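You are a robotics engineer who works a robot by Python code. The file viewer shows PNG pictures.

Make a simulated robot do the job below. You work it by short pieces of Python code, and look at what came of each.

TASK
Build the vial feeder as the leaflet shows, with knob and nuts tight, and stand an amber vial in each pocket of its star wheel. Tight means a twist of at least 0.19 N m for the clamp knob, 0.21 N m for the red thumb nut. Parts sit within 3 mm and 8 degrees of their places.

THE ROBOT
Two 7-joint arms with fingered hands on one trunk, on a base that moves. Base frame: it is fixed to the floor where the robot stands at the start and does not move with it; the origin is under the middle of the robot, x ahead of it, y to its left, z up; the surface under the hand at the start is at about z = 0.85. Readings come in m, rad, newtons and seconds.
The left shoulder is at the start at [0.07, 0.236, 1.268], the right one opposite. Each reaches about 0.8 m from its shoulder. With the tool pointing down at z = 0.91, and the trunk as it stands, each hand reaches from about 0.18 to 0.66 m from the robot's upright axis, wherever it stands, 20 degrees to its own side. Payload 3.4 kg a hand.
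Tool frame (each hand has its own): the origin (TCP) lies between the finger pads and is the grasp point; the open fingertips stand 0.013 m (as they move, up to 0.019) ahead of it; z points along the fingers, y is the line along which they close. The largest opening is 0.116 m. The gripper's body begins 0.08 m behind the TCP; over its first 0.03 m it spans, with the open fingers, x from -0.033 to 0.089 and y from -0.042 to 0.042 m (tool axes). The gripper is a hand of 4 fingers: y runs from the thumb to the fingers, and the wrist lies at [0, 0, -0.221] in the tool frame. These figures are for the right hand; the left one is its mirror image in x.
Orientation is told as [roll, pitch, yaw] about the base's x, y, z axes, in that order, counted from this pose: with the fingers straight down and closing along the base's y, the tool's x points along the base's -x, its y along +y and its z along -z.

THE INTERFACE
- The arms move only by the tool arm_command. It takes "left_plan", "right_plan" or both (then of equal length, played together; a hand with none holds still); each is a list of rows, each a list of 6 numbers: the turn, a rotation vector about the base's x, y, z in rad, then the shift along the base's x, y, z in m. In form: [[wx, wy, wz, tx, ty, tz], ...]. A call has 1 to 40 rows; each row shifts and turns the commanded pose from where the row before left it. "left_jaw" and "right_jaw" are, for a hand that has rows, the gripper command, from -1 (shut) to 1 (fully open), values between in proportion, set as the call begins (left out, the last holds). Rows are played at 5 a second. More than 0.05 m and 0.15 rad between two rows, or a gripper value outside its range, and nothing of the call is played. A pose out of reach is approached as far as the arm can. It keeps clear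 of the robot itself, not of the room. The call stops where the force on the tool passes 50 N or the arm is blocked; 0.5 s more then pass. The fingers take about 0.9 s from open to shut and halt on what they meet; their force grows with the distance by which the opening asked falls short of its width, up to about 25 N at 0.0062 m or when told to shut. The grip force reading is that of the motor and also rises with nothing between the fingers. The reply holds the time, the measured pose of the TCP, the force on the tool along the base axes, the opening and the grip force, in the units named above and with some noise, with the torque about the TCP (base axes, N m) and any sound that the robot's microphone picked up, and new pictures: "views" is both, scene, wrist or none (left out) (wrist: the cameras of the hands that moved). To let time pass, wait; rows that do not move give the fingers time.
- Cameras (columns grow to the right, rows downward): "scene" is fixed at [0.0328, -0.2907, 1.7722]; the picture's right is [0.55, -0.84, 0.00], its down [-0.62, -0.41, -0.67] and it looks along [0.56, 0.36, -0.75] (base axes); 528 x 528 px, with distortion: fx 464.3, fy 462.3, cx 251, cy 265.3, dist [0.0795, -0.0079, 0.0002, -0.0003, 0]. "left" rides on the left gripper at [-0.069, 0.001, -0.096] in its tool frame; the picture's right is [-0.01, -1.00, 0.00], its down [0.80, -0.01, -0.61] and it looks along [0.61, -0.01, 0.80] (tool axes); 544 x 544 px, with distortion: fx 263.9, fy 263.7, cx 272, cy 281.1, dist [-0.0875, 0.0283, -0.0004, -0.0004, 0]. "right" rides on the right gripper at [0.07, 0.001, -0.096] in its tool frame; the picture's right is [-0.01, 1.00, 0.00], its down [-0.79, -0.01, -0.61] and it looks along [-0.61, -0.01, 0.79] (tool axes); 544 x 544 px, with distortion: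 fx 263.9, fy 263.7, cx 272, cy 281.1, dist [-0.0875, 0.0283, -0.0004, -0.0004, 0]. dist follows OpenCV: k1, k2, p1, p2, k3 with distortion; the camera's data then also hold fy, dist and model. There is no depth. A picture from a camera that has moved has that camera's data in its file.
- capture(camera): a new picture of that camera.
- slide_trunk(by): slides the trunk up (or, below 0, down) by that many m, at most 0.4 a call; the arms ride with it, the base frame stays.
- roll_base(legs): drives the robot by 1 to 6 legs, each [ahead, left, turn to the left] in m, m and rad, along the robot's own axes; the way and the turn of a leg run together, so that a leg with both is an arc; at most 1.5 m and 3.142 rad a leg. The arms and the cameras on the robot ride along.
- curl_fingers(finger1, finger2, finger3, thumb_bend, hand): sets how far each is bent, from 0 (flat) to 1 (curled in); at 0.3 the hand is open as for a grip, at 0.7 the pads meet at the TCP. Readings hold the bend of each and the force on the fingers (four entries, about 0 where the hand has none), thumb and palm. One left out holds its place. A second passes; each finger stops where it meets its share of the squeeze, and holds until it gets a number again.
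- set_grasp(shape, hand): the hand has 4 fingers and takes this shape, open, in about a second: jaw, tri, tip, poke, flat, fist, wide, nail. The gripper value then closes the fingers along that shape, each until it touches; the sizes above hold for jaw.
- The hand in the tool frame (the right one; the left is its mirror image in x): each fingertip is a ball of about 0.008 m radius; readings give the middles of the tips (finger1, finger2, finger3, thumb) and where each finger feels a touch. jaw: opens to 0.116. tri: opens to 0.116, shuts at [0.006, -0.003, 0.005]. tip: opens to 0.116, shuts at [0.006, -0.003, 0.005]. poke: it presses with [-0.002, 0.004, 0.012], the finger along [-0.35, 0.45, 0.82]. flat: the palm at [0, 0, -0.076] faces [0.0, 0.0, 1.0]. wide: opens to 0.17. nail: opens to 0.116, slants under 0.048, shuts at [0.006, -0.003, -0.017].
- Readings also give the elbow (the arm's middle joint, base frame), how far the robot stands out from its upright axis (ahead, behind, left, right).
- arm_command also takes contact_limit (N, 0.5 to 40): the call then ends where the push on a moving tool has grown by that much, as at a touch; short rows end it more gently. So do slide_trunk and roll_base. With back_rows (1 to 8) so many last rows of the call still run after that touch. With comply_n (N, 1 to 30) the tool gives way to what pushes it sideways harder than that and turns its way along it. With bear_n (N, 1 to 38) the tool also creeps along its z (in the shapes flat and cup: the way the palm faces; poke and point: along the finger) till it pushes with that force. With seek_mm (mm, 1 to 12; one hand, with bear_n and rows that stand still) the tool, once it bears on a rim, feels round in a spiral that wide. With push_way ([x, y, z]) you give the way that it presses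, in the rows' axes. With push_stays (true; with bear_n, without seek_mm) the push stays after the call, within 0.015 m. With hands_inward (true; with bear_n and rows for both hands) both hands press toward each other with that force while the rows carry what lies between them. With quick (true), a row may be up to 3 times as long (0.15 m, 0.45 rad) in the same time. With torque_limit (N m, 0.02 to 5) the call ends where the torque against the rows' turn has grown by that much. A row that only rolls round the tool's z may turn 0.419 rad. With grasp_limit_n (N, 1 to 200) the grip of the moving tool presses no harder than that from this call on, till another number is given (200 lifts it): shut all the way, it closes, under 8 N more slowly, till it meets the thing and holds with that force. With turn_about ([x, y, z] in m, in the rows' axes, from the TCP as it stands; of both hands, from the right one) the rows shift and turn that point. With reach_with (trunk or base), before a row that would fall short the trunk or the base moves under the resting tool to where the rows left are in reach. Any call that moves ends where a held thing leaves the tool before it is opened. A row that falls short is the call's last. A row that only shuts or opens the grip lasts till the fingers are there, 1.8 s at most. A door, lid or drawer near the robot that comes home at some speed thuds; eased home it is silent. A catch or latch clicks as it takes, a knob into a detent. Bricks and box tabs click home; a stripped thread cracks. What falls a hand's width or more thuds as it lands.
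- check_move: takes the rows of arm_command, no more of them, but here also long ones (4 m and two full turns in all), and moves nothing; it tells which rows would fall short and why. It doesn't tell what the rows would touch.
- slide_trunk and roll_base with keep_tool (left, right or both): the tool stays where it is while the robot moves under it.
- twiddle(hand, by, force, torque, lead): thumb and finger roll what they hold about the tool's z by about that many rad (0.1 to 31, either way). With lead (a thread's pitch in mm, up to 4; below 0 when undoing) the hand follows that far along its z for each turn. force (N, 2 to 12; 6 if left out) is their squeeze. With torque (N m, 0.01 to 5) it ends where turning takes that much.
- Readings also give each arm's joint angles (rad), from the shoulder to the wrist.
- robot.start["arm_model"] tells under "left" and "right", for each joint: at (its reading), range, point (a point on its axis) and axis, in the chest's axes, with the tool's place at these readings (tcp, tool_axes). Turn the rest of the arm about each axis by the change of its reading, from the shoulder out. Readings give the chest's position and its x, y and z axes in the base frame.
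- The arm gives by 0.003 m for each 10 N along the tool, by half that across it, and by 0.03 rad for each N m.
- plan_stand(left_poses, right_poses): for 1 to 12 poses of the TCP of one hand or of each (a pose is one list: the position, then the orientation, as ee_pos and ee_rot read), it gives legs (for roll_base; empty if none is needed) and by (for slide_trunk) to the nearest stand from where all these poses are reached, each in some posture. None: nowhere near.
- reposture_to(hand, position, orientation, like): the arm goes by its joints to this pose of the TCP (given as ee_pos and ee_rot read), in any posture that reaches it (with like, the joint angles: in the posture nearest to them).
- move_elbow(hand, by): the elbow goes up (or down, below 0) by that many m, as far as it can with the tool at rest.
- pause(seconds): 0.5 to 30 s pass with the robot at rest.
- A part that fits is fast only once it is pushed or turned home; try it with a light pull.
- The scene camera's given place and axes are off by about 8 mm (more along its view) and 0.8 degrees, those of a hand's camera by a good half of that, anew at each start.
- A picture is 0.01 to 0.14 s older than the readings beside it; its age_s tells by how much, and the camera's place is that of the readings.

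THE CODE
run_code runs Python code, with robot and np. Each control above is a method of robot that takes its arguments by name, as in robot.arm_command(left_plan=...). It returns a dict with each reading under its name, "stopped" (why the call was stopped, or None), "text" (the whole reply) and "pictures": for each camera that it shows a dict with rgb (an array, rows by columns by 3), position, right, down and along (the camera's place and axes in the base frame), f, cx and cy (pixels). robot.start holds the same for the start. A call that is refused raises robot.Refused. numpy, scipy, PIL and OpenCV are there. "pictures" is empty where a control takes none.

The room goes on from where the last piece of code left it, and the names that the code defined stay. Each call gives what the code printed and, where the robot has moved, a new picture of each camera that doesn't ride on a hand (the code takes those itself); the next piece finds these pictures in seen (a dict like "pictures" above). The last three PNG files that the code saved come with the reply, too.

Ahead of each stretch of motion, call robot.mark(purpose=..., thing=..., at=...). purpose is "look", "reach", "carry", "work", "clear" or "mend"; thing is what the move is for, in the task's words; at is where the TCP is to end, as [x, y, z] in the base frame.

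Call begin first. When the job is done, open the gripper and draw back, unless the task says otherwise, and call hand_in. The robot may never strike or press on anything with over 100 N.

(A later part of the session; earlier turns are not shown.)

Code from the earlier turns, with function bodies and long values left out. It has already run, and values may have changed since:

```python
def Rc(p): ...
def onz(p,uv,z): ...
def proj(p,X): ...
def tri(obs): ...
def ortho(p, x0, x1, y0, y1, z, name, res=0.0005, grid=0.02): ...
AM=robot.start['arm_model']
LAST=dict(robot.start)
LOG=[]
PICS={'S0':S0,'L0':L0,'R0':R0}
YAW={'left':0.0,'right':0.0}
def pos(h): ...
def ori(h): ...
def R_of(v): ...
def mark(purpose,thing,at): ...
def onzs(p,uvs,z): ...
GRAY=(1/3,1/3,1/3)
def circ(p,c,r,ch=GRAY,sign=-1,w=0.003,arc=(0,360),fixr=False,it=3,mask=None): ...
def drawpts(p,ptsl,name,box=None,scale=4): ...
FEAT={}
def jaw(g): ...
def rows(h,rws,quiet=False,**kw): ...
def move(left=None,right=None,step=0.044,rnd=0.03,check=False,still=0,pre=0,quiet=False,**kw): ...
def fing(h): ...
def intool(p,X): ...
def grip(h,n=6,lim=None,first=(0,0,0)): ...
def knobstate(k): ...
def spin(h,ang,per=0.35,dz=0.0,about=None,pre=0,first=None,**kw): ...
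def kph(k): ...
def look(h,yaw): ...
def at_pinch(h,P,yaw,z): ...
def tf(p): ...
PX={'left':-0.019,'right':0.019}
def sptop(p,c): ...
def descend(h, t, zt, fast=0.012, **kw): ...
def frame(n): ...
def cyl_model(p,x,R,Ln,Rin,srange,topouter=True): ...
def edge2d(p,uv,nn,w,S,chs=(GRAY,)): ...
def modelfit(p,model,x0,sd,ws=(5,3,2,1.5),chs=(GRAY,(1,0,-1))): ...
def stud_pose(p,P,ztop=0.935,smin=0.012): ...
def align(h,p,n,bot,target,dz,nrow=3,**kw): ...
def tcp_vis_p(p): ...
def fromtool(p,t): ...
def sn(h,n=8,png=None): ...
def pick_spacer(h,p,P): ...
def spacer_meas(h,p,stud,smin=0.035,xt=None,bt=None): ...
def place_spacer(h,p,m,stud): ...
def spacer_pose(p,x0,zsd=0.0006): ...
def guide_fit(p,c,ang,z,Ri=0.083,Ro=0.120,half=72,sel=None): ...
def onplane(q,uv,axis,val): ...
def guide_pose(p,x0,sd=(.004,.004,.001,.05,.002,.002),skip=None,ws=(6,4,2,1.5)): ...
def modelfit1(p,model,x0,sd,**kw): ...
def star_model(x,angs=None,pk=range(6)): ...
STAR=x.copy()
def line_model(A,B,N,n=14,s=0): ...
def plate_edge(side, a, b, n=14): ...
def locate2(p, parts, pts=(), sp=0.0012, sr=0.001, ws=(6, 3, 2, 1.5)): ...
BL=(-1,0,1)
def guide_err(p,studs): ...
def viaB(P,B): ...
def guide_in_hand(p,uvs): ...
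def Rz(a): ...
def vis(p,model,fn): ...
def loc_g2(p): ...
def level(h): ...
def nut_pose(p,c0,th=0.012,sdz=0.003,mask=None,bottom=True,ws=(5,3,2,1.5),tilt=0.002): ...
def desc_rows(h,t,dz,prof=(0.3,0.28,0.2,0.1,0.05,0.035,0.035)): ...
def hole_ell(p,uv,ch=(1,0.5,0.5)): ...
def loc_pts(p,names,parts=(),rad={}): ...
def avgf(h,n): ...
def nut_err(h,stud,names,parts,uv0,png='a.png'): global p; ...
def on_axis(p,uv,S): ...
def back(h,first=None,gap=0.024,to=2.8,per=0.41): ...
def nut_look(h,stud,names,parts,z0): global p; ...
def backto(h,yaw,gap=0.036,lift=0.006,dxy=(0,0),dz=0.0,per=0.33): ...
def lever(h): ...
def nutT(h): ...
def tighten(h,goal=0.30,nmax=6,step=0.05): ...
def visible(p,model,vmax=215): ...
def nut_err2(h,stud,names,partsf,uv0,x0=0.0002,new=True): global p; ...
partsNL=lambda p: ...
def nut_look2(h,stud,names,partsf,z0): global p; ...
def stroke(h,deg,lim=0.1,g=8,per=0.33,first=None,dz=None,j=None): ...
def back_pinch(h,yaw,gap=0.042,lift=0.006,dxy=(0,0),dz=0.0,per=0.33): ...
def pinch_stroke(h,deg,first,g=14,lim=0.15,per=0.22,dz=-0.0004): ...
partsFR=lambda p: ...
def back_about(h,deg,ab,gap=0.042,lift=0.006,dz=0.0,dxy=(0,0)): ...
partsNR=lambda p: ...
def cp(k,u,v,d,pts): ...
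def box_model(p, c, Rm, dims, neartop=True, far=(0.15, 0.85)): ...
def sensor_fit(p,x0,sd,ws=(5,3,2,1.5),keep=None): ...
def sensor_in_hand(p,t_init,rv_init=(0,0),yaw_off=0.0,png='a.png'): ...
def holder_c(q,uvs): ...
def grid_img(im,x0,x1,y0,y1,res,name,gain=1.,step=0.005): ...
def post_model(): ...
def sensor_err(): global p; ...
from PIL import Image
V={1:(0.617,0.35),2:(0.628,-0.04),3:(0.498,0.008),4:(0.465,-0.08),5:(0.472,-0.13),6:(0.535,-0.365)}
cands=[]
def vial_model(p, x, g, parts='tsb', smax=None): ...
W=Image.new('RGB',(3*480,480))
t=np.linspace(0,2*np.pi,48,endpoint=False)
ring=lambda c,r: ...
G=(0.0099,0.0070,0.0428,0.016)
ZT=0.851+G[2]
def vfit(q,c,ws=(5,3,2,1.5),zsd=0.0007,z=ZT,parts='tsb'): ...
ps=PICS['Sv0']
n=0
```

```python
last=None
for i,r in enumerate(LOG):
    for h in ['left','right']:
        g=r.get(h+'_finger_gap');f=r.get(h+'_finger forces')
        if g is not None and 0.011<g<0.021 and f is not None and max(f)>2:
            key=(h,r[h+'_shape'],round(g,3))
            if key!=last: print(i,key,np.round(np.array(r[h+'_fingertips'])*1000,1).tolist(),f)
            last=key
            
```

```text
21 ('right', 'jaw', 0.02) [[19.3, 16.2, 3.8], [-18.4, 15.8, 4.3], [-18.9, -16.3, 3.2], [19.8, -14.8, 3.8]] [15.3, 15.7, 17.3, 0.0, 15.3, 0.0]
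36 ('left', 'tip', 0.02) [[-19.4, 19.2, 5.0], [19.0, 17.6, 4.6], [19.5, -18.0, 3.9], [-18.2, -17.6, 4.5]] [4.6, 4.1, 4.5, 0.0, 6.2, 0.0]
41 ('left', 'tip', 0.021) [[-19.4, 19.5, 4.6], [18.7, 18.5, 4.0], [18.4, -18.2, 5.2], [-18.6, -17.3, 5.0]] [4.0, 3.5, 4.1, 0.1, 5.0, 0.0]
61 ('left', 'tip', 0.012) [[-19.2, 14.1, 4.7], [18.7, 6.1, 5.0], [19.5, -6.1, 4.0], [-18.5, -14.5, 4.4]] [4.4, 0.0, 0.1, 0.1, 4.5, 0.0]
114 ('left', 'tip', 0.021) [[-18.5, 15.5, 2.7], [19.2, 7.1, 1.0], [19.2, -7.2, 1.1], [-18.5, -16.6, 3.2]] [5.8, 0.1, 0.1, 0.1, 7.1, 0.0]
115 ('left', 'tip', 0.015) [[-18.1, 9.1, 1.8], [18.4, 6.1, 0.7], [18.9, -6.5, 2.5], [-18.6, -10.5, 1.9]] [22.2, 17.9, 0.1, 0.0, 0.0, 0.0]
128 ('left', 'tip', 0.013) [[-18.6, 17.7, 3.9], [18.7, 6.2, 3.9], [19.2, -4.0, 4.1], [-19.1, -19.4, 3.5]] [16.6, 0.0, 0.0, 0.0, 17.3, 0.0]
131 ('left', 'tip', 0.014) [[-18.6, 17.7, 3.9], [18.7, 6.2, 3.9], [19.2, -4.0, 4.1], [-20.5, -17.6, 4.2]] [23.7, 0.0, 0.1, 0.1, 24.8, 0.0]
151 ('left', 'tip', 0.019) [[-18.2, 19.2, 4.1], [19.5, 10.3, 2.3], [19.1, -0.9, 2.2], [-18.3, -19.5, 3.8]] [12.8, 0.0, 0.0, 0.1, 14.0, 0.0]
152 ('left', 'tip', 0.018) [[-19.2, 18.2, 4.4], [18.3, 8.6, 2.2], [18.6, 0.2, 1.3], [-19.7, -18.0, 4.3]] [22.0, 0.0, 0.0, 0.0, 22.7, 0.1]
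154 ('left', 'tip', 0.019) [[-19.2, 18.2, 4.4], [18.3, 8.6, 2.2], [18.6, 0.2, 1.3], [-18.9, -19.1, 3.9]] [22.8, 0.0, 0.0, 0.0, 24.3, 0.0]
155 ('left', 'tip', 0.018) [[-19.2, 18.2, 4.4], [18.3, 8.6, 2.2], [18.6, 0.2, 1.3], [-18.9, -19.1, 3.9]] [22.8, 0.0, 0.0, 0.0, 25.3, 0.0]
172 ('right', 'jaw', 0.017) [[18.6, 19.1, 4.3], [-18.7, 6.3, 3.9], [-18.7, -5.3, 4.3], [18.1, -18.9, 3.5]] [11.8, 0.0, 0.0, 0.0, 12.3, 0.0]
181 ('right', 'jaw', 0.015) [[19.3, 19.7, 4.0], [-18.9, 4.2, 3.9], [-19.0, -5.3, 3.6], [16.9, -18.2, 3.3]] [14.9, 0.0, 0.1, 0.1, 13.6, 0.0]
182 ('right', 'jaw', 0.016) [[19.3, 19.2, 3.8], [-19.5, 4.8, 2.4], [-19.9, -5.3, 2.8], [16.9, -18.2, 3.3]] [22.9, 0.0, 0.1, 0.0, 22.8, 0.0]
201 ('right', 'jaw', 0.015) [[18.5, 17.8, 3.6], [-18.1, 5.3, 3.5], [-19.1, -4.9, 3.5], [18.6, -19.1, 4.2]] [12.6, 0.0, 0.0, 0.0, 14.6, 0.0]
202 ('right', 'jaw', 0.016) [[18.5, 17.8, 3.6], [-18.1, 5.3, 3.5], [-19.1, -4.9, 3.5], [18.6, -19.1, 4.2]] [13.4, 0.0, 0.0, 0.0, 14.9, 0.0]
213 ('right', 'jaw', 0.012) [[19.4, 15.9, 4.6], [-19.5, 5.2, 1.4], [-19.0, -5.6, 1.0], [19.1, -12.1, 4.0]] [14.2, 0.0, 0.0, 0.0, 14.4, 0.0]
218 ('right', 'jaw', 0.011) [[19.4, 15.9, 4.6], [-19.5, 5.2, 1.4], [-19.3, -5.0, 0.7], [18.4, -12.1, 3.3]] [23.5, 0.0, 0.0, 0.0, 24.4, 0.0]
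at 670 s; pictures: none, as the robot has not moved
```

```python
PK={int(round(np.degrees(STAR[3])+60*k))%360:np.array([STAR[0]+STAR[4]*np.cos(STAR[3]+np.radians(60*k)),STAR[1]+STAR[4]*np.sin(STAR[3]+np.radians(60*k))]) for k in range(6)}
print(PK)
obst=[(np.array([0.5752,0.163]),0.0235,0.962)]+[(FEAT[k][:2],0.0145,0.941) for k in ['stNL','stNR','stFL','stFR']]+[(np.array([0.6874,0.1587+d]),0.011,0.947) for d in (-0.006,0,0.006)]
def clear(P,lookdeg,ztcp,ob,gap=0.030):
    a=np.radians(lookdeg);l=np.array([np.cos(a),np.sin(a)]);s=np.array([-l[1],l[0]]);best=1
    for off,gaps in [(0,[gap,0.014]),(0.038,[gap,gap/2,-0.004])]:
        for g in gaps:
            for sg in (-1,1):
                for hh in np.linspace(0,0.04,9):
                    c=P+off*l+sg*(g/2+0.008+0.9*hh)*s;z=ztcp-0.004+hh;r=0.008+0.06*hh
                    for oc,orad,ot in ob:
                        dr=max(np.linalg.norm(c-oc)-orad,0);dz=max(z-ot,0);best=min(best,np.hypot(dr,dz)-r)
    return best
for a,P in PK.items():
    ob=obst+[(Q,0.010,0.949) for b,Q in PK.items() if b!=a]
    print(a,' '.join('%d:%d'%(l,1000*clear(P,l,0.9485,ob)) for l in range(-180,180,15)))
print(LAST['chest position'],LAST['trunk travel left (down, up)'],LAST['stands out'])
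```

```text
{88: array([0.5774, 0.2347]), 148: array([0.5138, 0.2008]), 208: array([0.5114, 0.1287]), 268: array([0.5726, 0.0906]), 328: array([0.6362, 0.1245]), 28: array([0.6386, 0.1966])}
88 -180:-1 -165:0 -150:-7 -135:-8 -120:-7 -105:0 -90:2 -75:-1 -60:-8 -45:-8 -30:-6 -15:0 0:-1 15:1 30:9 45:10 60:14 75:20 90:22 105:18 120:12 135:8 150:7 165:0
148 -180:0 -165:-1 -150:0 -135:0 -120:-1 -105:0 -90:-7 -75:-8 -60:-6 -45:0 -30:2 -15:-1 0:-8 15:-8 30:-6 45:0 60:-4 75:-4 90:-4 105:-4 120:-4 135:-4 150:-4 165:0
208 -180:0 -165:-3 -150:-4 -135:-4 -120:-4 -105:-4 -90:-4 -75:-4 -60:-4 -45:0 -30:-7 -15:-8 0:-6 15:0 30:3 45:-1 60:-8 75:-8 90:-6 105:0 120:-1 135:0 150:-1 165:-2
268 -180:-1 -165:1 -150:9 -135:10 -120:14 -105:20 -90:22 -75:18 -60:12 -45:9 -30:7 -15:0 0:-1 15:0 30:-7 45:-8 60:-6 75:0 90:3 105:-1 120:-8 135:-8 150:-6 165:0
328 -180:-8 -165:-8 -150:-6 -135:0 -120:-4 -105:-4 -90:-4 -75:-4 -60:-4 -45:-4 -30:-4 -15:-4 0:-4 15:-1 30:0 45:0 60:-5 75:-3 90:-7 105:-8 120:-6 135:0 150:2 165:-1
28 -180:-6 -165:0 -150:2 -135:-1 -120:-8 -105:-8 -90:-6 -75:-5 -60:-4 -45:0 -30:-1 -15:-1 0:-5 15:-3 30:-4 45:-4 60:-4 75:-4 90:-4 105:-4 120:-4 135:0 150:-8 165:-8
[0.3031, 0.0668, 1.3654] [-0.871, 0.069] [0.465, 0.263, 0.514, 0.333]
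at 670 s; pictures: none, as the robot has not moved
```

```python
for a,P in PK.items():
    ob=obst+[(Q,0.010,0.949) for b,Q in PK.items() if b!=a]
    print(a,' '.join('%d:%d'%(l,round(1000*clear(P,l,0.9485,ob,0.022))) for l in range(-180,180,10)))
```

```text
88 -180:1 -170:2 -160:-1 -150:-7 -140:-9 -130:-9 -120:-7 -110:-2 -100:1 -90:2 -80:0 -70:-4 -60:-9 -50:-9 -40:-8 -30:-5 -20:1 -10:1 0:1 10:2 20:6 30:11 40:12 50:14 60:18 70:21 80:24 90:25 100:23 110:20 120:15 130:12 140:11 150:9 160:4 170:1
148 -180:3 -170:2 -160:2 -150:3 -140:4 -130:2 -120:1 -110:2 -100:-1 -90:-7 -80:-9 -70:-9 -60:-7 -50:-2 -40:1 -30:3 -20:0 -10:-3 0:-8 10:-9 20:-7 30:-5 40:1 50:0 60:-4 70:-4 80:-4 90:-4 100:-4 110:-4 120:-4 130:-4 140:-4 150:-4 160:-1 170:5
208 -180:3 -170:1 -160:-4 -150:-4 -140:-4 -130:-4 -120:-4 -110:-4 -100:-4 -90:-4 -80:-4 -70:-4 -60:-3 -50:3 -40:-1 -30:-6 -20:-9 -10:-9 0:-7 10:-1 20:2 30:3 40:1 50:-3 60:-8 70:-9 80:-7 90:-5 100:1 110:2 120:1 130:3 140:2 150:1 160:1 170:2
268 -180:1 -170:3 -160:6 -150:11 -140:12 -130:14 -120:18 -110:21 -100:24 -90:25 -80:23 -70:20 -60:16 -50:12 -40:11 -30:9 -20:5 -10:2 0:1 10:3 20:-1 30:-7 40:-9 50:-9 60:-6 70:-1 80:2 90:3 100:1 110:-3 120:-8 130:-9 140:-7 150:-5 160:2 170:2
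328 -180:-9 -170:-9 -160:-7 -150:-5 -140:1 -130:1 -120:-4 -110:-4 -100:-4 -90:-4 -80:-4 -70:-4 -60:-4 -50:-4 -40:-4 -30:-4 -20:-2 -10:-3 0:-4 10:-2 20:1 30:2 40:0 50:-2 60:-5 70:-3 80:-1 90:-7 100:-9 110:-9 120:-7 130:-2 140:2 150:3 160:0 170:-4
28 -180:-7 -170:-2 -160:1 -150:2 -140:0 -130:-4 -120:-9 -110:-9 -100:-8 -90:-5 -80:0 -70:-4 -60:-4 -50:-1 -40:1 -30:1 -20:0 -10:-3 0:-5 10:-2 20:-4 30:-4 40:-4 50:-4 60:-4 70:-4 80:-4 90:-4 100:-4 110:-4 120:-2 130:2 140:-1 150:-7 160:-9 170:-9
at 670 s; pictures: none, as the robot has not moved
```

```python
def wp(h,P,lk,pitch=0):
    yaw=lk-(180 if h=='left' else 0);a=np.radians(lk);t=np.radians(pitch)*np.array([np.sin(a),-np.cos(a)])
    v=np.r_[0,0,0,yaw,t];R=R_of(v);v[:3]=np.array(P)-R@[PX[h],0,0.004];return list(v)
def pinch(h): return pos(h)+ori(h)@[PX[h],0,0.004]
ZG=ZT-0.004
wl=wp('left',[V[1][0],V[1][1],ZG+0.014],88)
print(wl,YAW)
mark('clear','orange sensor',[0.689,0.172,0.99])
r=rows('right',[[0,0,-0.001],[0,0,0.001]],jaw=jaw(0.036));fing('right')
mark('reach','amber vial',wl[:3])
r=move(left=[wl],right=[[0.6885,0.178,0.965,87.5],[0.688,0.172,0.992,87.5]],step=0.025,left_jaw=jaw(0.032),still=1)
pr=sn('right',8,'r.png');pl=sn('left',8,'l.png')
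```

```text
[np.float64(0.6150630904373474), np.float64(0.3777884257133628), np.float64(0.9077999999999999), np.float64(-92.0), np.float64(0.0), np.float64(-0.0)] {'left': np.float64(-92.0743176775233), 'right': np.float64(87.4906553164767)}
right pos [0.6895, 0.1787, 0.9433] rot [ 2.18  0.57 87.43] F [0.3, 0.4, 0.2] T [0.01, 0.02, 0.01] gap 0.0365 grip 0.0 q [1.021, 0.251, -1.543, 1.501, -2.061, 1.436, 1.597] stopped None t 670.7
  > right joints allow a turn about the tool's z of: [1.745, -4.712]
  > stops so far: 1, the hardest at 54 N
right tips [[0.0188, 0.0263, 0.006], [-0.0193, 0.0227, 0.0045], [-0.019, -0.0236, 0.0037], [0.0182, -0.027, 0.0042]] f [0.0, 0.1, 0.0, 0.1, 0.1, 0.0]
left pos [0.6152, 0.3775, 0.9081] rot [  0.11  -0.11 -92.19] F [0.2, 0.4, 0.4] T [0.03, 0.0, -0.02] gap 0.0309 grip 0.0 q [1.016, 0.932, -1.665, 1.85, 1.068, -1.162, 0.726] stopped None t 672.3
right pos [0.6868, 0.1699, 0.9918] rot [ 0.29 -0.06 87.49] F [0.7, 1.0, -0.5] T [-0.01, 0.0, -0.01] gap 0.0358 grip 0.1 q [1.082, 0.316, -1.503, 1.669, -2.039, 1.525, 1.669] stopped None t 672.3
  > left joints allow a turn about the tool's z of: [3.84, -2.443]
  > right joints allow a turn about the tool's z of: [1.745, -4.712]
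  > stops so far: 1, the hardest at 54 N
R217 tcp by cam [0.6886 0.1704 0.9917] [ 0.28 -0.1  87.48] reading [0.6868 0.1699 0.9918]
L218 tcp by cam [0.6159 0.3764 0.9094] [ -0.01  -0.09 -92.32] reading [0.6152 0.3775 0.9081]
at 672 s; pictures: scene, r.png, l.png
```

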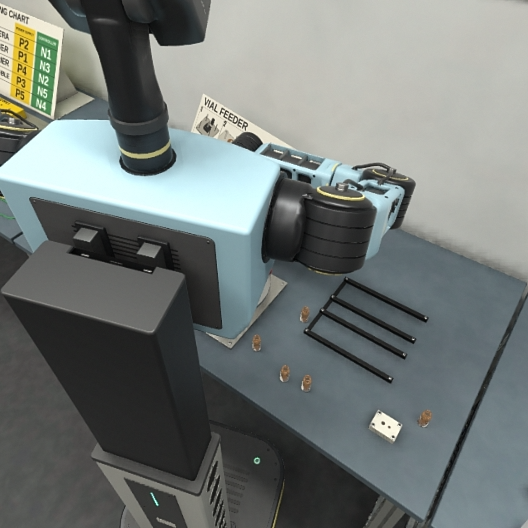

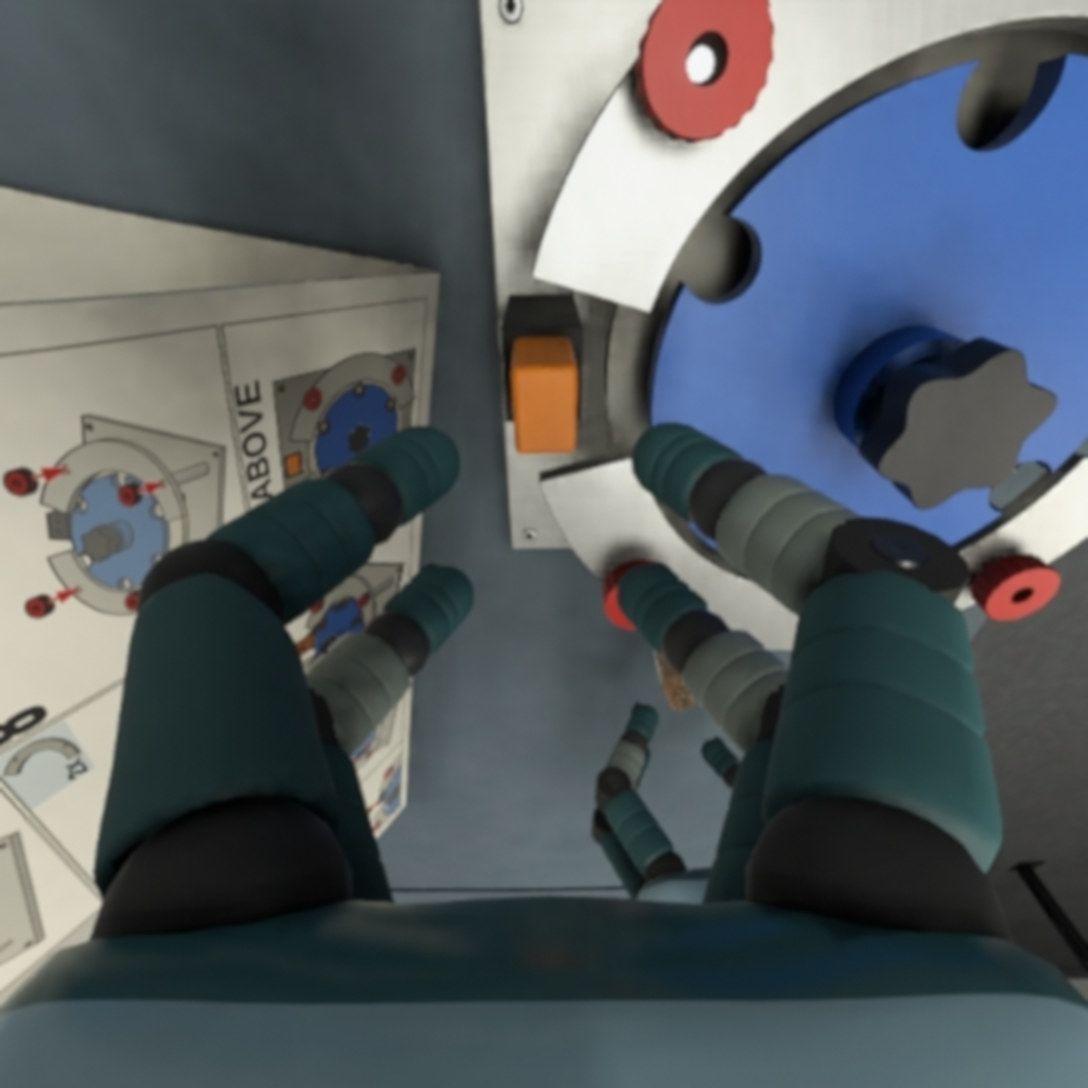

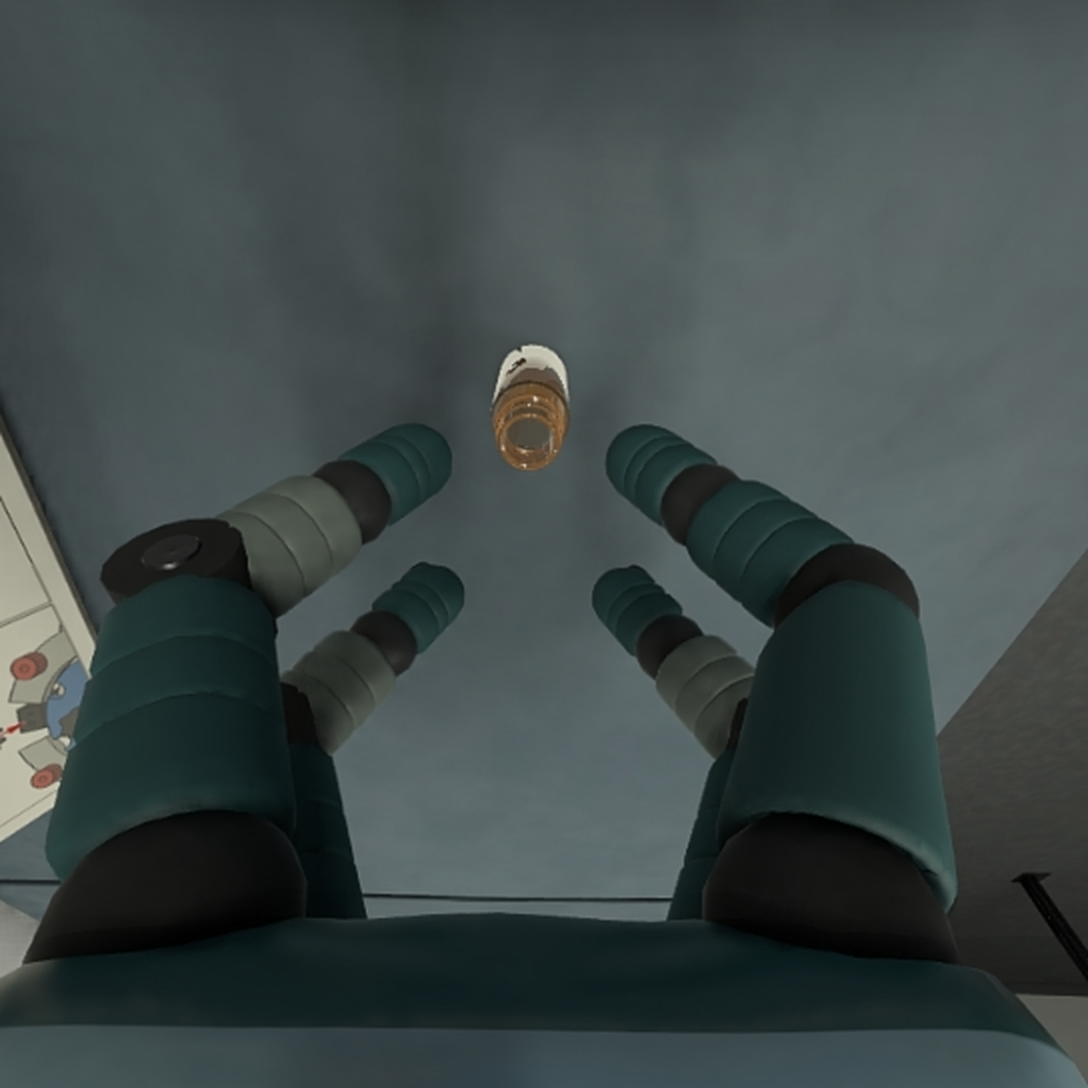

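```python
x,E,e,M=vfit(pl,V[1],ws=(3,2,1.5),zsd=0.002);print(x,e,'tool',intool(pl,x))
drawpts(pl,[E,M],'c1.png',(225,160,305,250),8)
X,rs=tri([(PICS['L216'],proj(PICS['L216'],[0.6144,0.3588,0.8935])[0]),(pl,proj(pl,x)[0])]);print(X,rs)
E2=loc_pts(pr,[],[(visible(pr,star_model(STAR,(300,45),pk=[3,4])),BL)])
for arc in [(290,315),(335,345),(250,280)]:
    a=circ(pr,[0.5752,0.163,0.927],0.084,ch=GRAY,sign=1,w=0.003,arc=arc,fixr=True,it=1);Ew=onzs(pr,a['E'],0.927);print(arc,np.median(np.linalg.norm(Ew[:,:2]-STAR[:2],axis=1)))
ortho(pr,0.48,0.72,0.04,0.26,0.927,'o.png',res=0.00025)
```

```text
[0.6156 0.3591 0.8943] 0.10544266189528857 tool [-0.0173  0.0004  0.0152]
[0.6148 0.3559 0.9015] [array([-0.9, -0.2]), array([1.2, 0.3])]
locate2 [-0.84  0.73 -0.87  0.19 -0.2   0.43] n 48 res 0.09 [] tcp [0.6878 0.1711 0.9908]
(290, 315) 0.08331449798774032
(335, 345) 0.08383455994527368
(250, 280) 0.08306746354403638
at 672 s; pictures: c1.png, o.png
```

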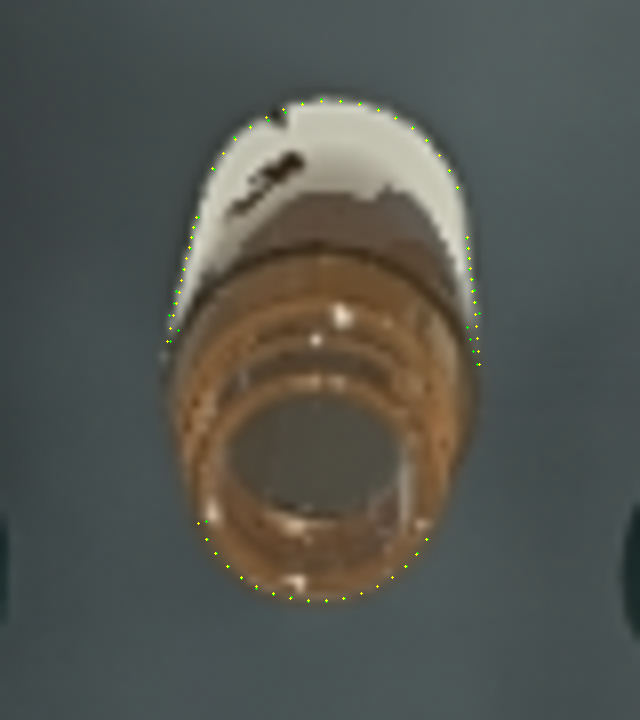

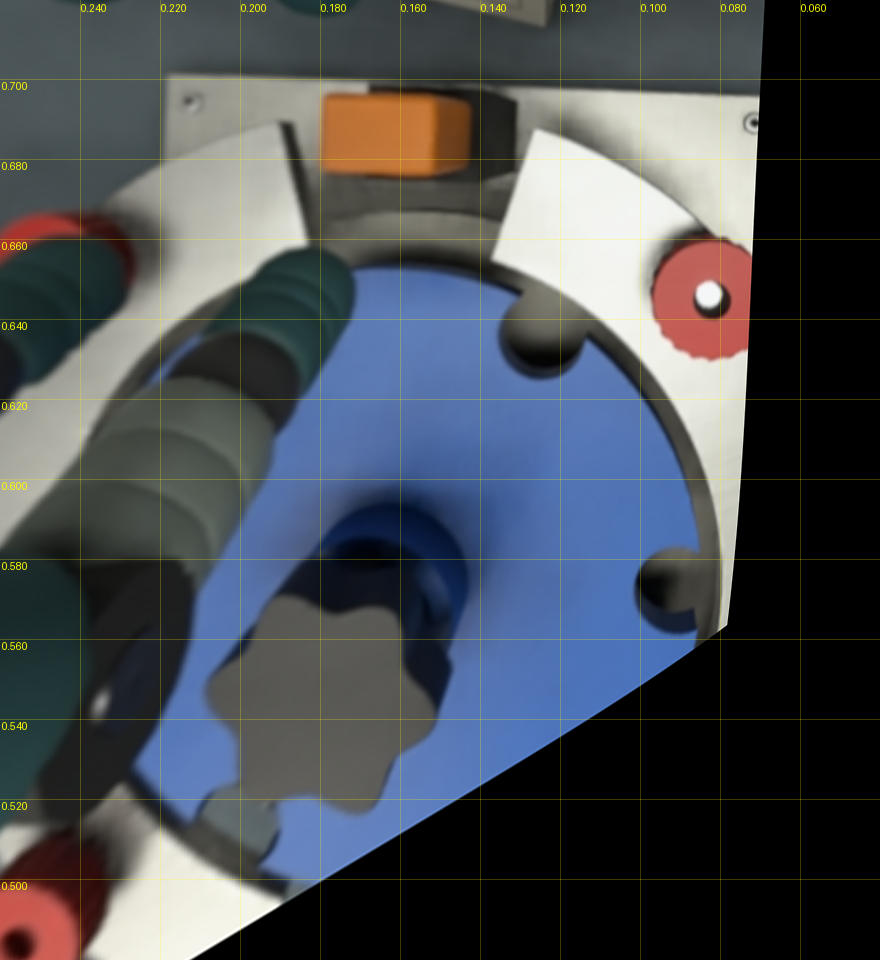

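```python
t=intool(pl,x)
mark('reach','amber vial',pos('left')+ori('left')@(t-[PX['left'],0,0.0003]))
r=rows('left',desc_rows('left',t-[PX['left'],0,0],0.0147,prof=(0.4,0.35,0.18,0.07)),jaw=jaw(0.026))
pl=sn('left',8);fing('left')
x,E,e,M=vfit(pl,fromtool(pl,[PX['left'],0,0]),ws=(4,3,2,1.5),zsd=0.001);print(x,e,'tool',intool(pl,x))
drawpts(pl,[E,M],'c1.png',(195,160,335,270),6)
```

```text
left pos [0.6156, 0.3792, 0.8936] rot [  0.11  -0.11 -92.07] F [-0.1, -0.1, -0.1] T [0.0, 0.03, 0.0] gap 0.0255 grip 0.1 q [0.991, 0.911, -1.672, 1.803, 1.054, -1.131, 0.712] stopped None t 674.0
  > left joints allow a turn about the tool's z of: [3.84, -2.443]
  > stops so far: 1, the hardest at 54 N
L219 tcp by cam [0.616  0.3796 0.894 ] [  0.09  -0.11 -92.12] reading [0.6156 0.3792 0.8936]
left tips [[-0.0194, 0.021, 0.0047], [0.0194, 0.0198, 0.0057], [0.0186, -0.0209, 0.0052], [-0.0194, -0.0215, 0.0047]] f [0.0, 0.0, 0.1, 0.1, 0.0, 0.0]
[0.6154 0.3597 0.8946] 0.1587839881102783 tool [-0.0199  0.0001 -0.0006]
at 674 s; pictures: scene, c1.png
```

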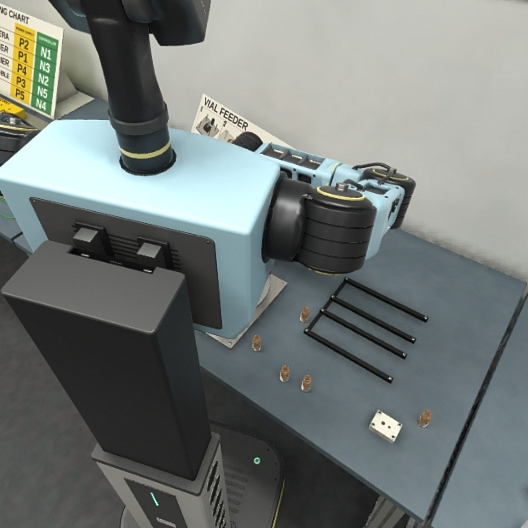

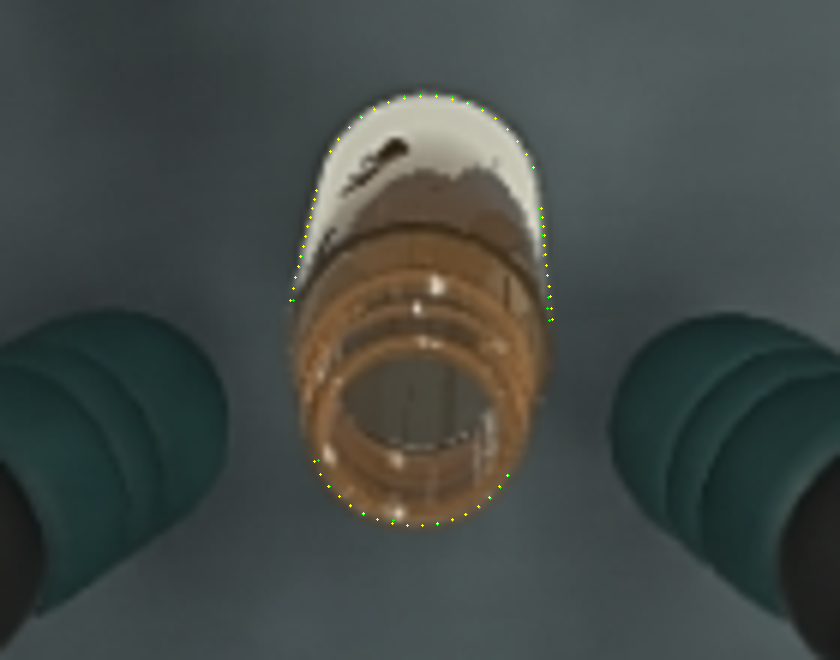

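```python
mark('reach','amber vial',pos('left'))
r=grip('left',n=5,lim=5,first=(0,-0.0003,0.0005))
pl=sn('left',8)
def vpose(p,x0,zsd=0.0008,ws=(3,2,1.5),tsd=0.06,parts='tsb'):
    m=lambda x:vial_model(p,x,G,parts)
    x0=np.r_[x0,0,0][:5]
    x,E,e,M=modelfit(p,m,x0,np.array([.003,.003,zsd,tsd,tsd]),ws=ws)
    n=frame(np.array([x[3],x[4],1.]))[2];return x,n,x[:3]-G[2]*n,E,e,M
x,n,bot,E,e,M=vpose(pl,x);print(x,np.degrees(x[3:]),e,'top',intool(pl,x[:3]),'bot',intool(pl,bot))
drawpts(pl,[E,M],'c1.png',(195,160,335,270),6)
```

```text
left pos [0.6169, 0.3789, 0.8944] rot [  0.11  -0.11 -92.07] F [-0.6, 0.0, -0.3] T [0.0, 0.0, 0.0] gap 0.0055 grip 5.3 q [0.991, 0.909, -1.67, 1.805, 1.054, -1.133, 0.716] stopped None t 675.8
  > left joints allow a turn about the tool's z of: [3.84, -2.443]
  > stops so far: 1, the hardest at 54 N
left tips [[-0.0187, 0.0119, 0.0049], [0.019, 0.006, 0.0043], [0.018, -0.0053, 0.0044], [-0.0188, -0.0136, 0.005]] f [4.9, 0.0, 0.0, 0.0, 5.0, 0.1]
L220 tcp by cam [0.6166 0.378  0.8943] [  0.06  -0.14 -92.29] reading [0.6169 0.3789 0.8944]
[0.616  0.3604 0.8932 0.012  0.0123] [0.6897 0.7067] 0.08032710073207323 top [-0.0177  0.0001  0.0012] bot [-0.0181 -0.0005  0.044 ]
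at 676 s; pictures: scene, c1.png
```

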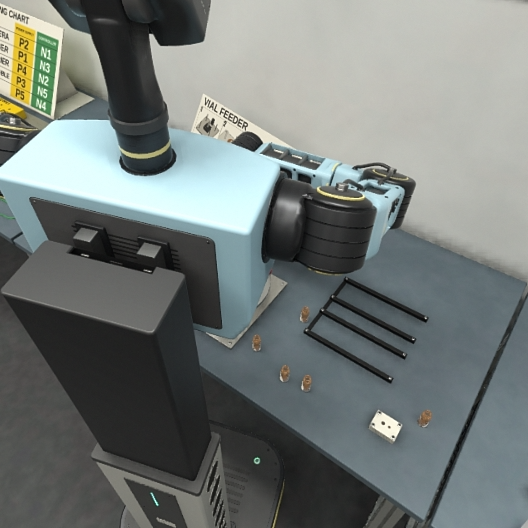

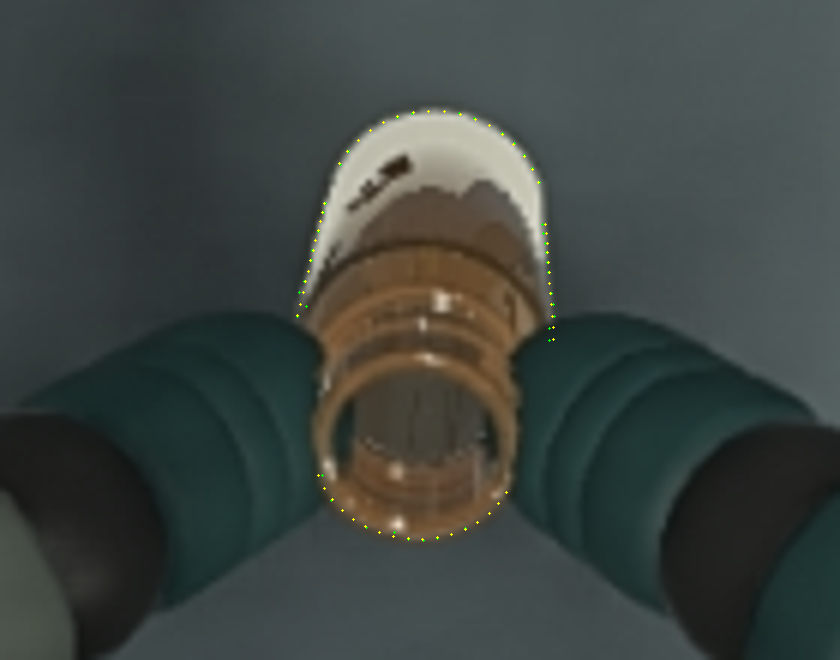

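```python
ZW=STAR[2]
V[2]=(0.630,-0.043)
pL=pinch('left')
Lw=[wp('left',[pL[0],pL[1],0.93],88),wp('left',[pL[0]-0.006,pL[1]-0.02,0.984],88),wp('left',[0.582,0.25,0.984],88),wp('left',[PK[88][0],PK[88][1]-0.001,ZW+0.006+0.040],88)]
Rw=[wp('right',[0.655,0.03,0.985],76,12),wp('right',[V[2][0],V[2][1],0.945],70,20),wp('right',[V[2][0],V[2][1],ZG+0.016],70,20)]
move(left=Lw,right=Rw,step=0.025,check=True)
R2=Rw+[wp('right',[V[2][0],V[2][1],ZG],70,20),wp('right',[V[2][0]+0.003,V[2][1]+0.01,0.95],70,20),wp('right',[0.64,0.01,0.995],70,20),wp('right',[0.64,0.17,0.995],66,20),wp('right',[PK[28][0],PK[28][1],0.975],64,20),wp('right',[PK[28][0],PK[28][1],0.945],64,20)]
move(right=R2,check=True,rnd=0.005)
print(AM['right']['range'])
```

```text
13 rows: every row is in reach
left fingertips at the last pose, as now bent (base frame): [[0.588, 0.233, 0.972], [0.584, 0.271, 0.973], [0.572, 0.272, 0.973], [0.563, 0.234, 0.972]]
right fingertips at the last pose, as now bent (base frame): [[0.607, -0.031, 0.904], [0.619, 0.002, 0.918], [0.668, -0.016, 0.918], [0.656, -0.049, 0.906]]
16 rows: every row is in reach
right fingertips at the last pose, as now bent (base frame): [[0.616, 0.211, 0.944], [0.632, 0.243, 0.958], [0.679, 0.22, 0.957], [0.663, 0.189, 0.945]]
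[[-1.15192, 2.96706], [-0.40143, 2.56563], [-2.56563, 2.56563], [0.03491, 2.51327], [-2.86234, 2.86234], [-2.00713, 2.00713], [-3.00197, 3.00197]]
at 676 s; pictures: scene
```

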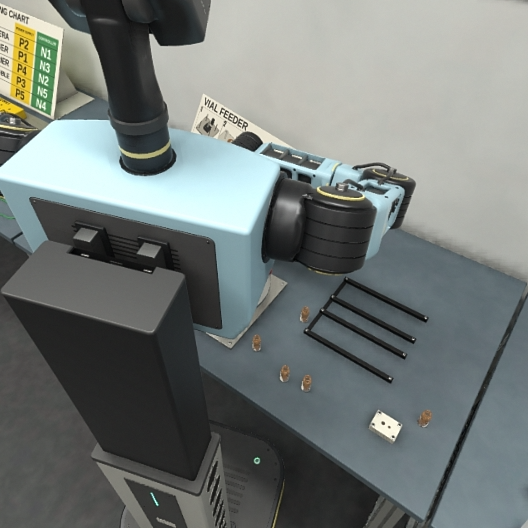

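```python
mark('carry','amber vial',Lw[-1][:3])
r=move(left=Lw,right=Rw,step=0.022,right_jaw=jaw(0.032),still=1);fing('left')
pl=sn('left',8,'l.png');pr=sn('right',8,'r.png')
```

```text
left pos [0.5771, 0.2509, 0.9782] rot [ -0.17   0.23 -92.36] F [0.5, 0.3, 0.0] T [-0.01, 0.04, 0.01] gap 0.0056 grip 5.1 q [1.073, 0.735, -1.663, 2.154, 1.023, -1.436, 1.159] stopped None t 680.1
right pos [0.6369, -0.0252, 0.9171] rot [ -0.11 -20.    69.9 ] F [-0.2, 0.5, -0.4] T [0.0, 0.0, -0.02] gap 0.032 grip 0.0 q [0.634, 1.218, -1.552, 2.246, -2.545, 0.819, 1.915] stopped None t 680.1
  > left joints allow a turn about the tool's z of: [4.363, -2.618]
  > right joints allow a turn about the tool's z of: [1.222, -5.411]
  > stops so far: 1, the hardest at 54 N
left tips [[-0.0187, 0.0119, 0.0049], [0.019, 0.006, 0.0043], [0.018, -0.0053, 0.0044], [-0.0189, -0.0123, 0.0052]] f [4.9, 0.0, 0.0, 0.0, 4.9, 0.0]
L221 tcp by cam [0.5783 0.2496 0.9779] [ -0.28   0.28 -92.3 ] reading [0.5771 0.2509 0.9782]
R222 tcp by cam [ 0.637  -0.0249  0.9156] [ -0.04 -20.04  70.05] reading [ 0.6369 -0.0252  0.9171]
at 680 s; pictures: scene, l.png, r.png
```

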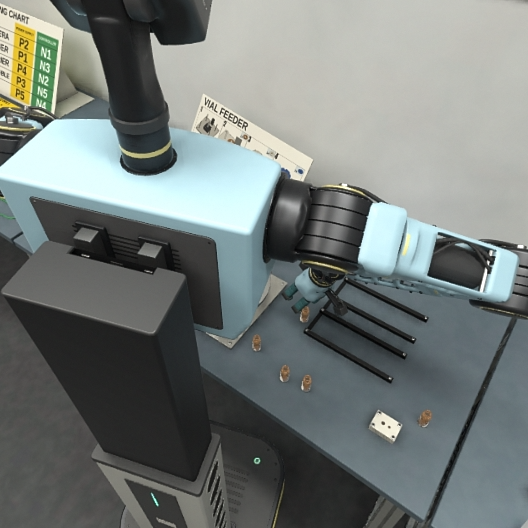

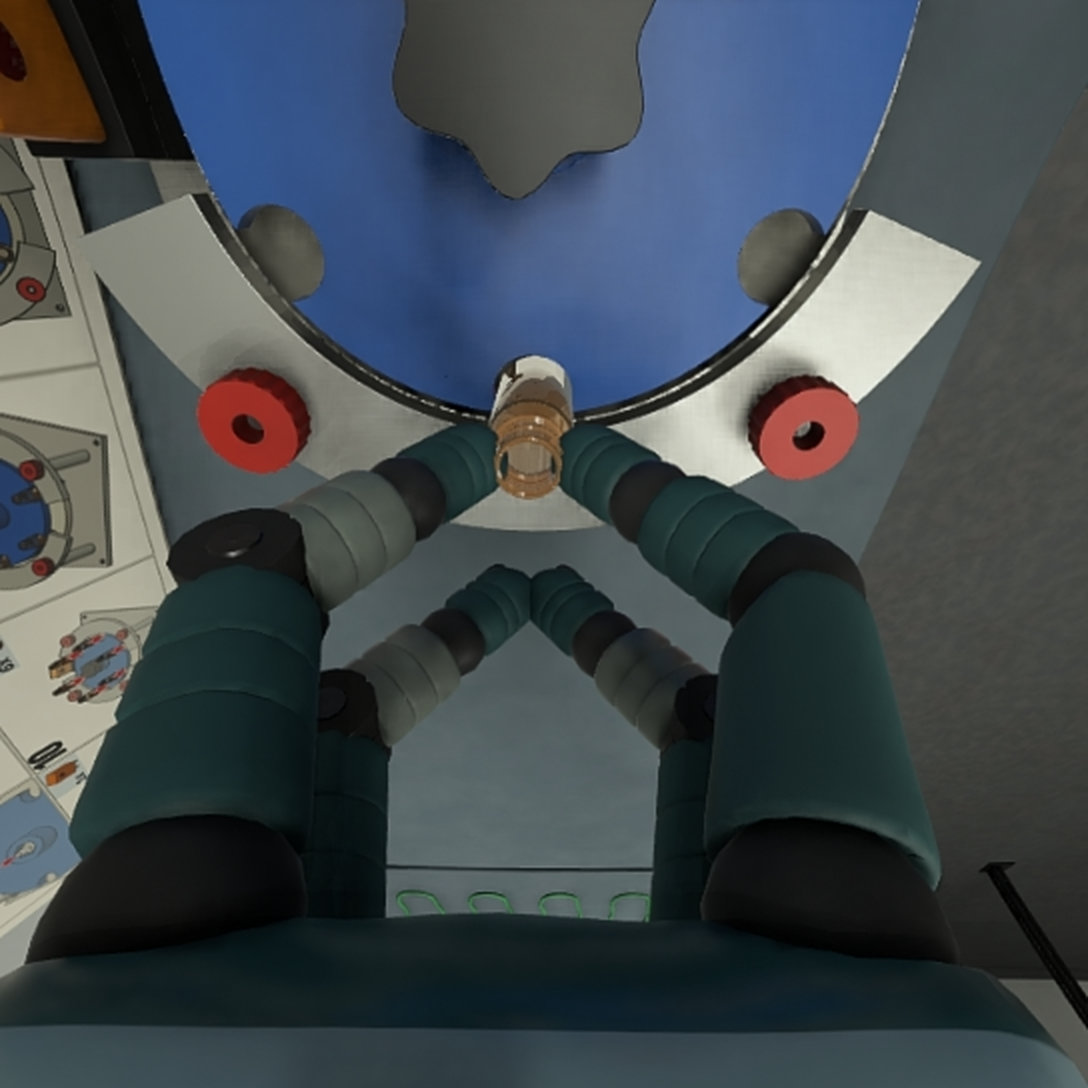

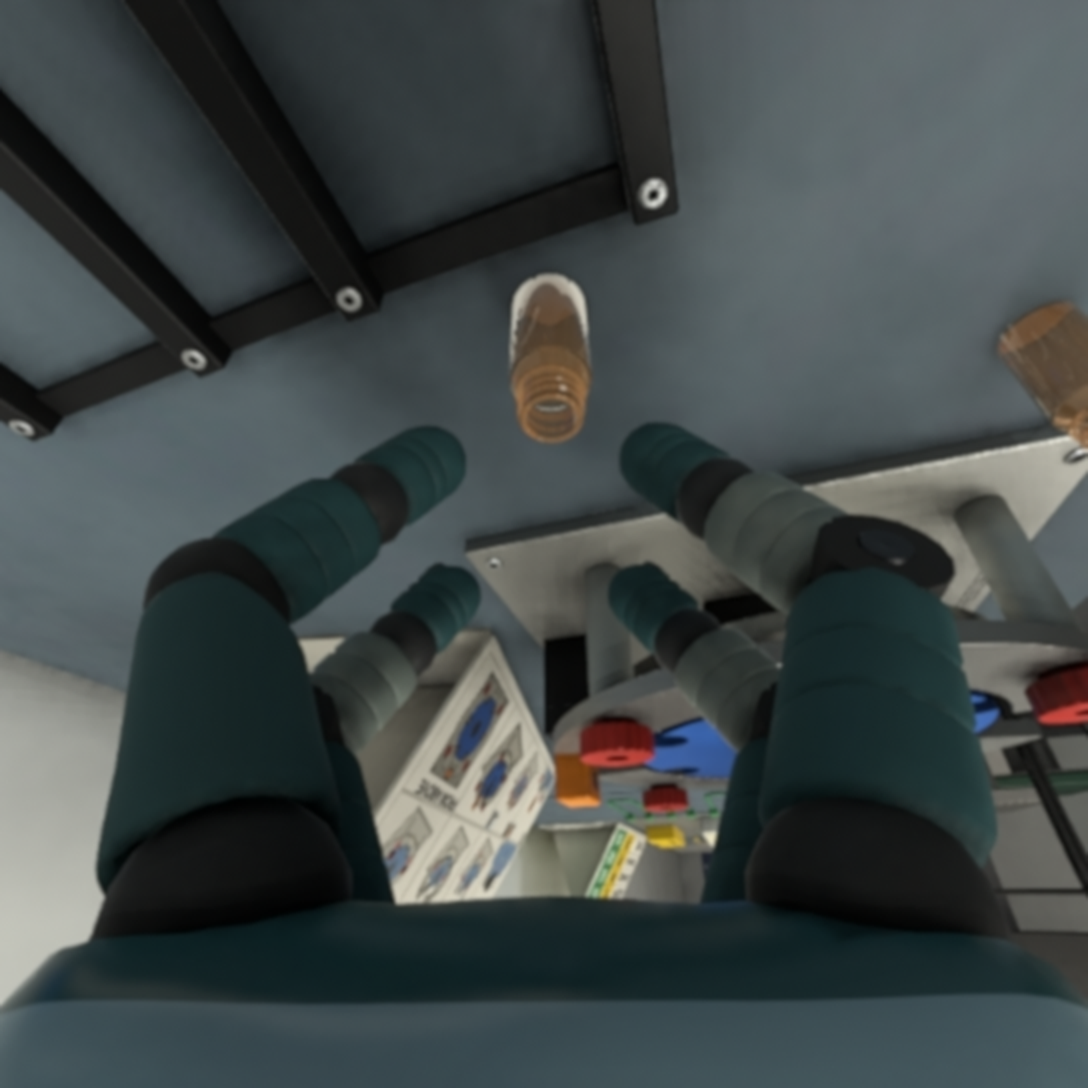

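```python
def smodel(pk,arcs):
    C,N,S=star_model(STAR,None,pk=pk);C=list(C);N=list(N)
    for a0,a1 in arcs:
        for a in np.radians(np.arange(a0,a1,3)):
            e=np.array([np.cos(a),np.sin(a),0]);C.append(np.r_[STAR[:2],STAR[2]]+0.078*e);N.append(e)
    return np.array(C),np.array(N),-np.ones(len(C))
m=smodel([1,5],[(40,72),(104,136)])
E2=loc_pts(pl,[],[(m,BL)])
x,n,bot,E,e,M=vpose(pl,fromtool(pl,[-0.0185,0,0.0008]));print(x,np.degrees(x[3:]),e,'top',intool(pl,x[:3]),'bot',intool(pl,bot),bot,'err',PK[88]-bot[:2])
drawpts(pl,[E,M,E2,proj(pl,m[0]),proj(pl,ring([*PK[88],ZW],0.011))],'c1.png',(100,90,430,270),4)
x2,E,e,M=vfit(pr,V[2],ws=(4,3,2,1.5),zsd=0.002);print(x2,e,'tool',intool(pr,x2));drawpts(pr,[E,M],'c2.png',(225,125,325,235),6)
```

```text
locate2 [-0.45  0.35  0.09 -0.17 -0.06  1.84] n 58 res 0.08 [] tcp [0.5777 0.2499 0.978 ]
[0.5773 0.2319 0.9771 0.0223 0.0031] [1.2777 0.1766] 0.1574011739034201 top [-0.018   0.0002  0.0009] bot [-0.0184 -0.0005  0.0436] [0.5763 0.2318 0.9343] err [0.0011 0.0029]
Traceback (most recent call last):
  File "code218", line 10, in <module>
    drawpts(pl,[E,M,E2,proj(pl,m[0]),proj(pl,ring([*PK[88],ZW],0.011))],'c1.png',(100,90,430,270),4)
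    ~~~~~~~^^^^^^^^^^^^^^^^^^^^^^^^^^^^^^^^^^^^^^^^^^^^^^^^^^^^^^^^^^^^^^^^^^^^^^^^^^^^^^^^^^^^^^^^^
  File "code9", line 38, in drawpts
    for u,v in np.atleast_2d(pts):
               ~~~~~~~~~~~~~^^^^^
ValueError: setting an array element with a sequence. The requested array has an inhomogeneous shape after 1 dimensions. The detected shape was (2,) + inhomogeneous part.
at 680 s; pictures: none, as the robot has not moved
```

```python
def ring(c,r):
    a=np.linspace(0,2*np.pi,48,endpoint=False);return np.c_[c[0]+r*np.cos(a),c[1]+r*np.sin(a),c[2]+0*a]
drawpts(pl,[E,M,E2,proj(pl,m[0]),proj(pl,ring([*PK[88],ZW],0.011))],'c1.png',(100,90,430,270),4)
x2,E,e,M=vfit(pr,V[2],ws=(4,3,2,1.5),zsd=0.002);print(x2,e,'tool',intool(pr,x2));drawpts(pr,[E,M],'c2.png',(225,125,325,235),6)
```

```text
Traceback (most recent call last):
  File "code219", line 3, in <module>
    drawpts(pl,[E,M,E2,proj(pl,m[0]),proj(pl,ring([*PK[88],ZW],0.011))],'c1.png',(100,90,430,270),4)
    ~~~~~~~^^^^^^^^^^^^^^^^^^^^^^^^^^^^^^^^^^^^^^^^^^^^^^^^^^^^^^^^^^^^^^^^^^^^^^^^^^^^^^^^^^^^^^^^^
  File "code9", line 38, in drawpts
    for u,v in np.atleast_2d(pts):
               ~~~~~~~~~~~~~^^^^^
ValueError: setting an array element with a sequence. The requested array has an inhomogeneous shape after 1 dimensions. The detected shape was (2,) + inhomogeneous part.
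at 680 s; pictures: none, as the robot has not moved
```

```python
drawpts(pl,[E,M,E2[0],proj(pl,m[0]),proj(pl,ring([*PK[88],ZW],0.011))],'c1.png',(100,90,430,270),4)
x2,E,e,M=vfit(pr,V[2],ws=(4,3,2,1.5),zsd=0.002);print(x2,e,'tool',intool(pr,x2));drawpts(pr,[E,M],'c2.png',(225,125,325,235),6)
```

```text
[ 0.6295 -0.0405  0.8945] 0.10428674884231204 tool [0.0234 0.0018 0.0139]
at 680 s; pictures: c1.png, c2.png
```

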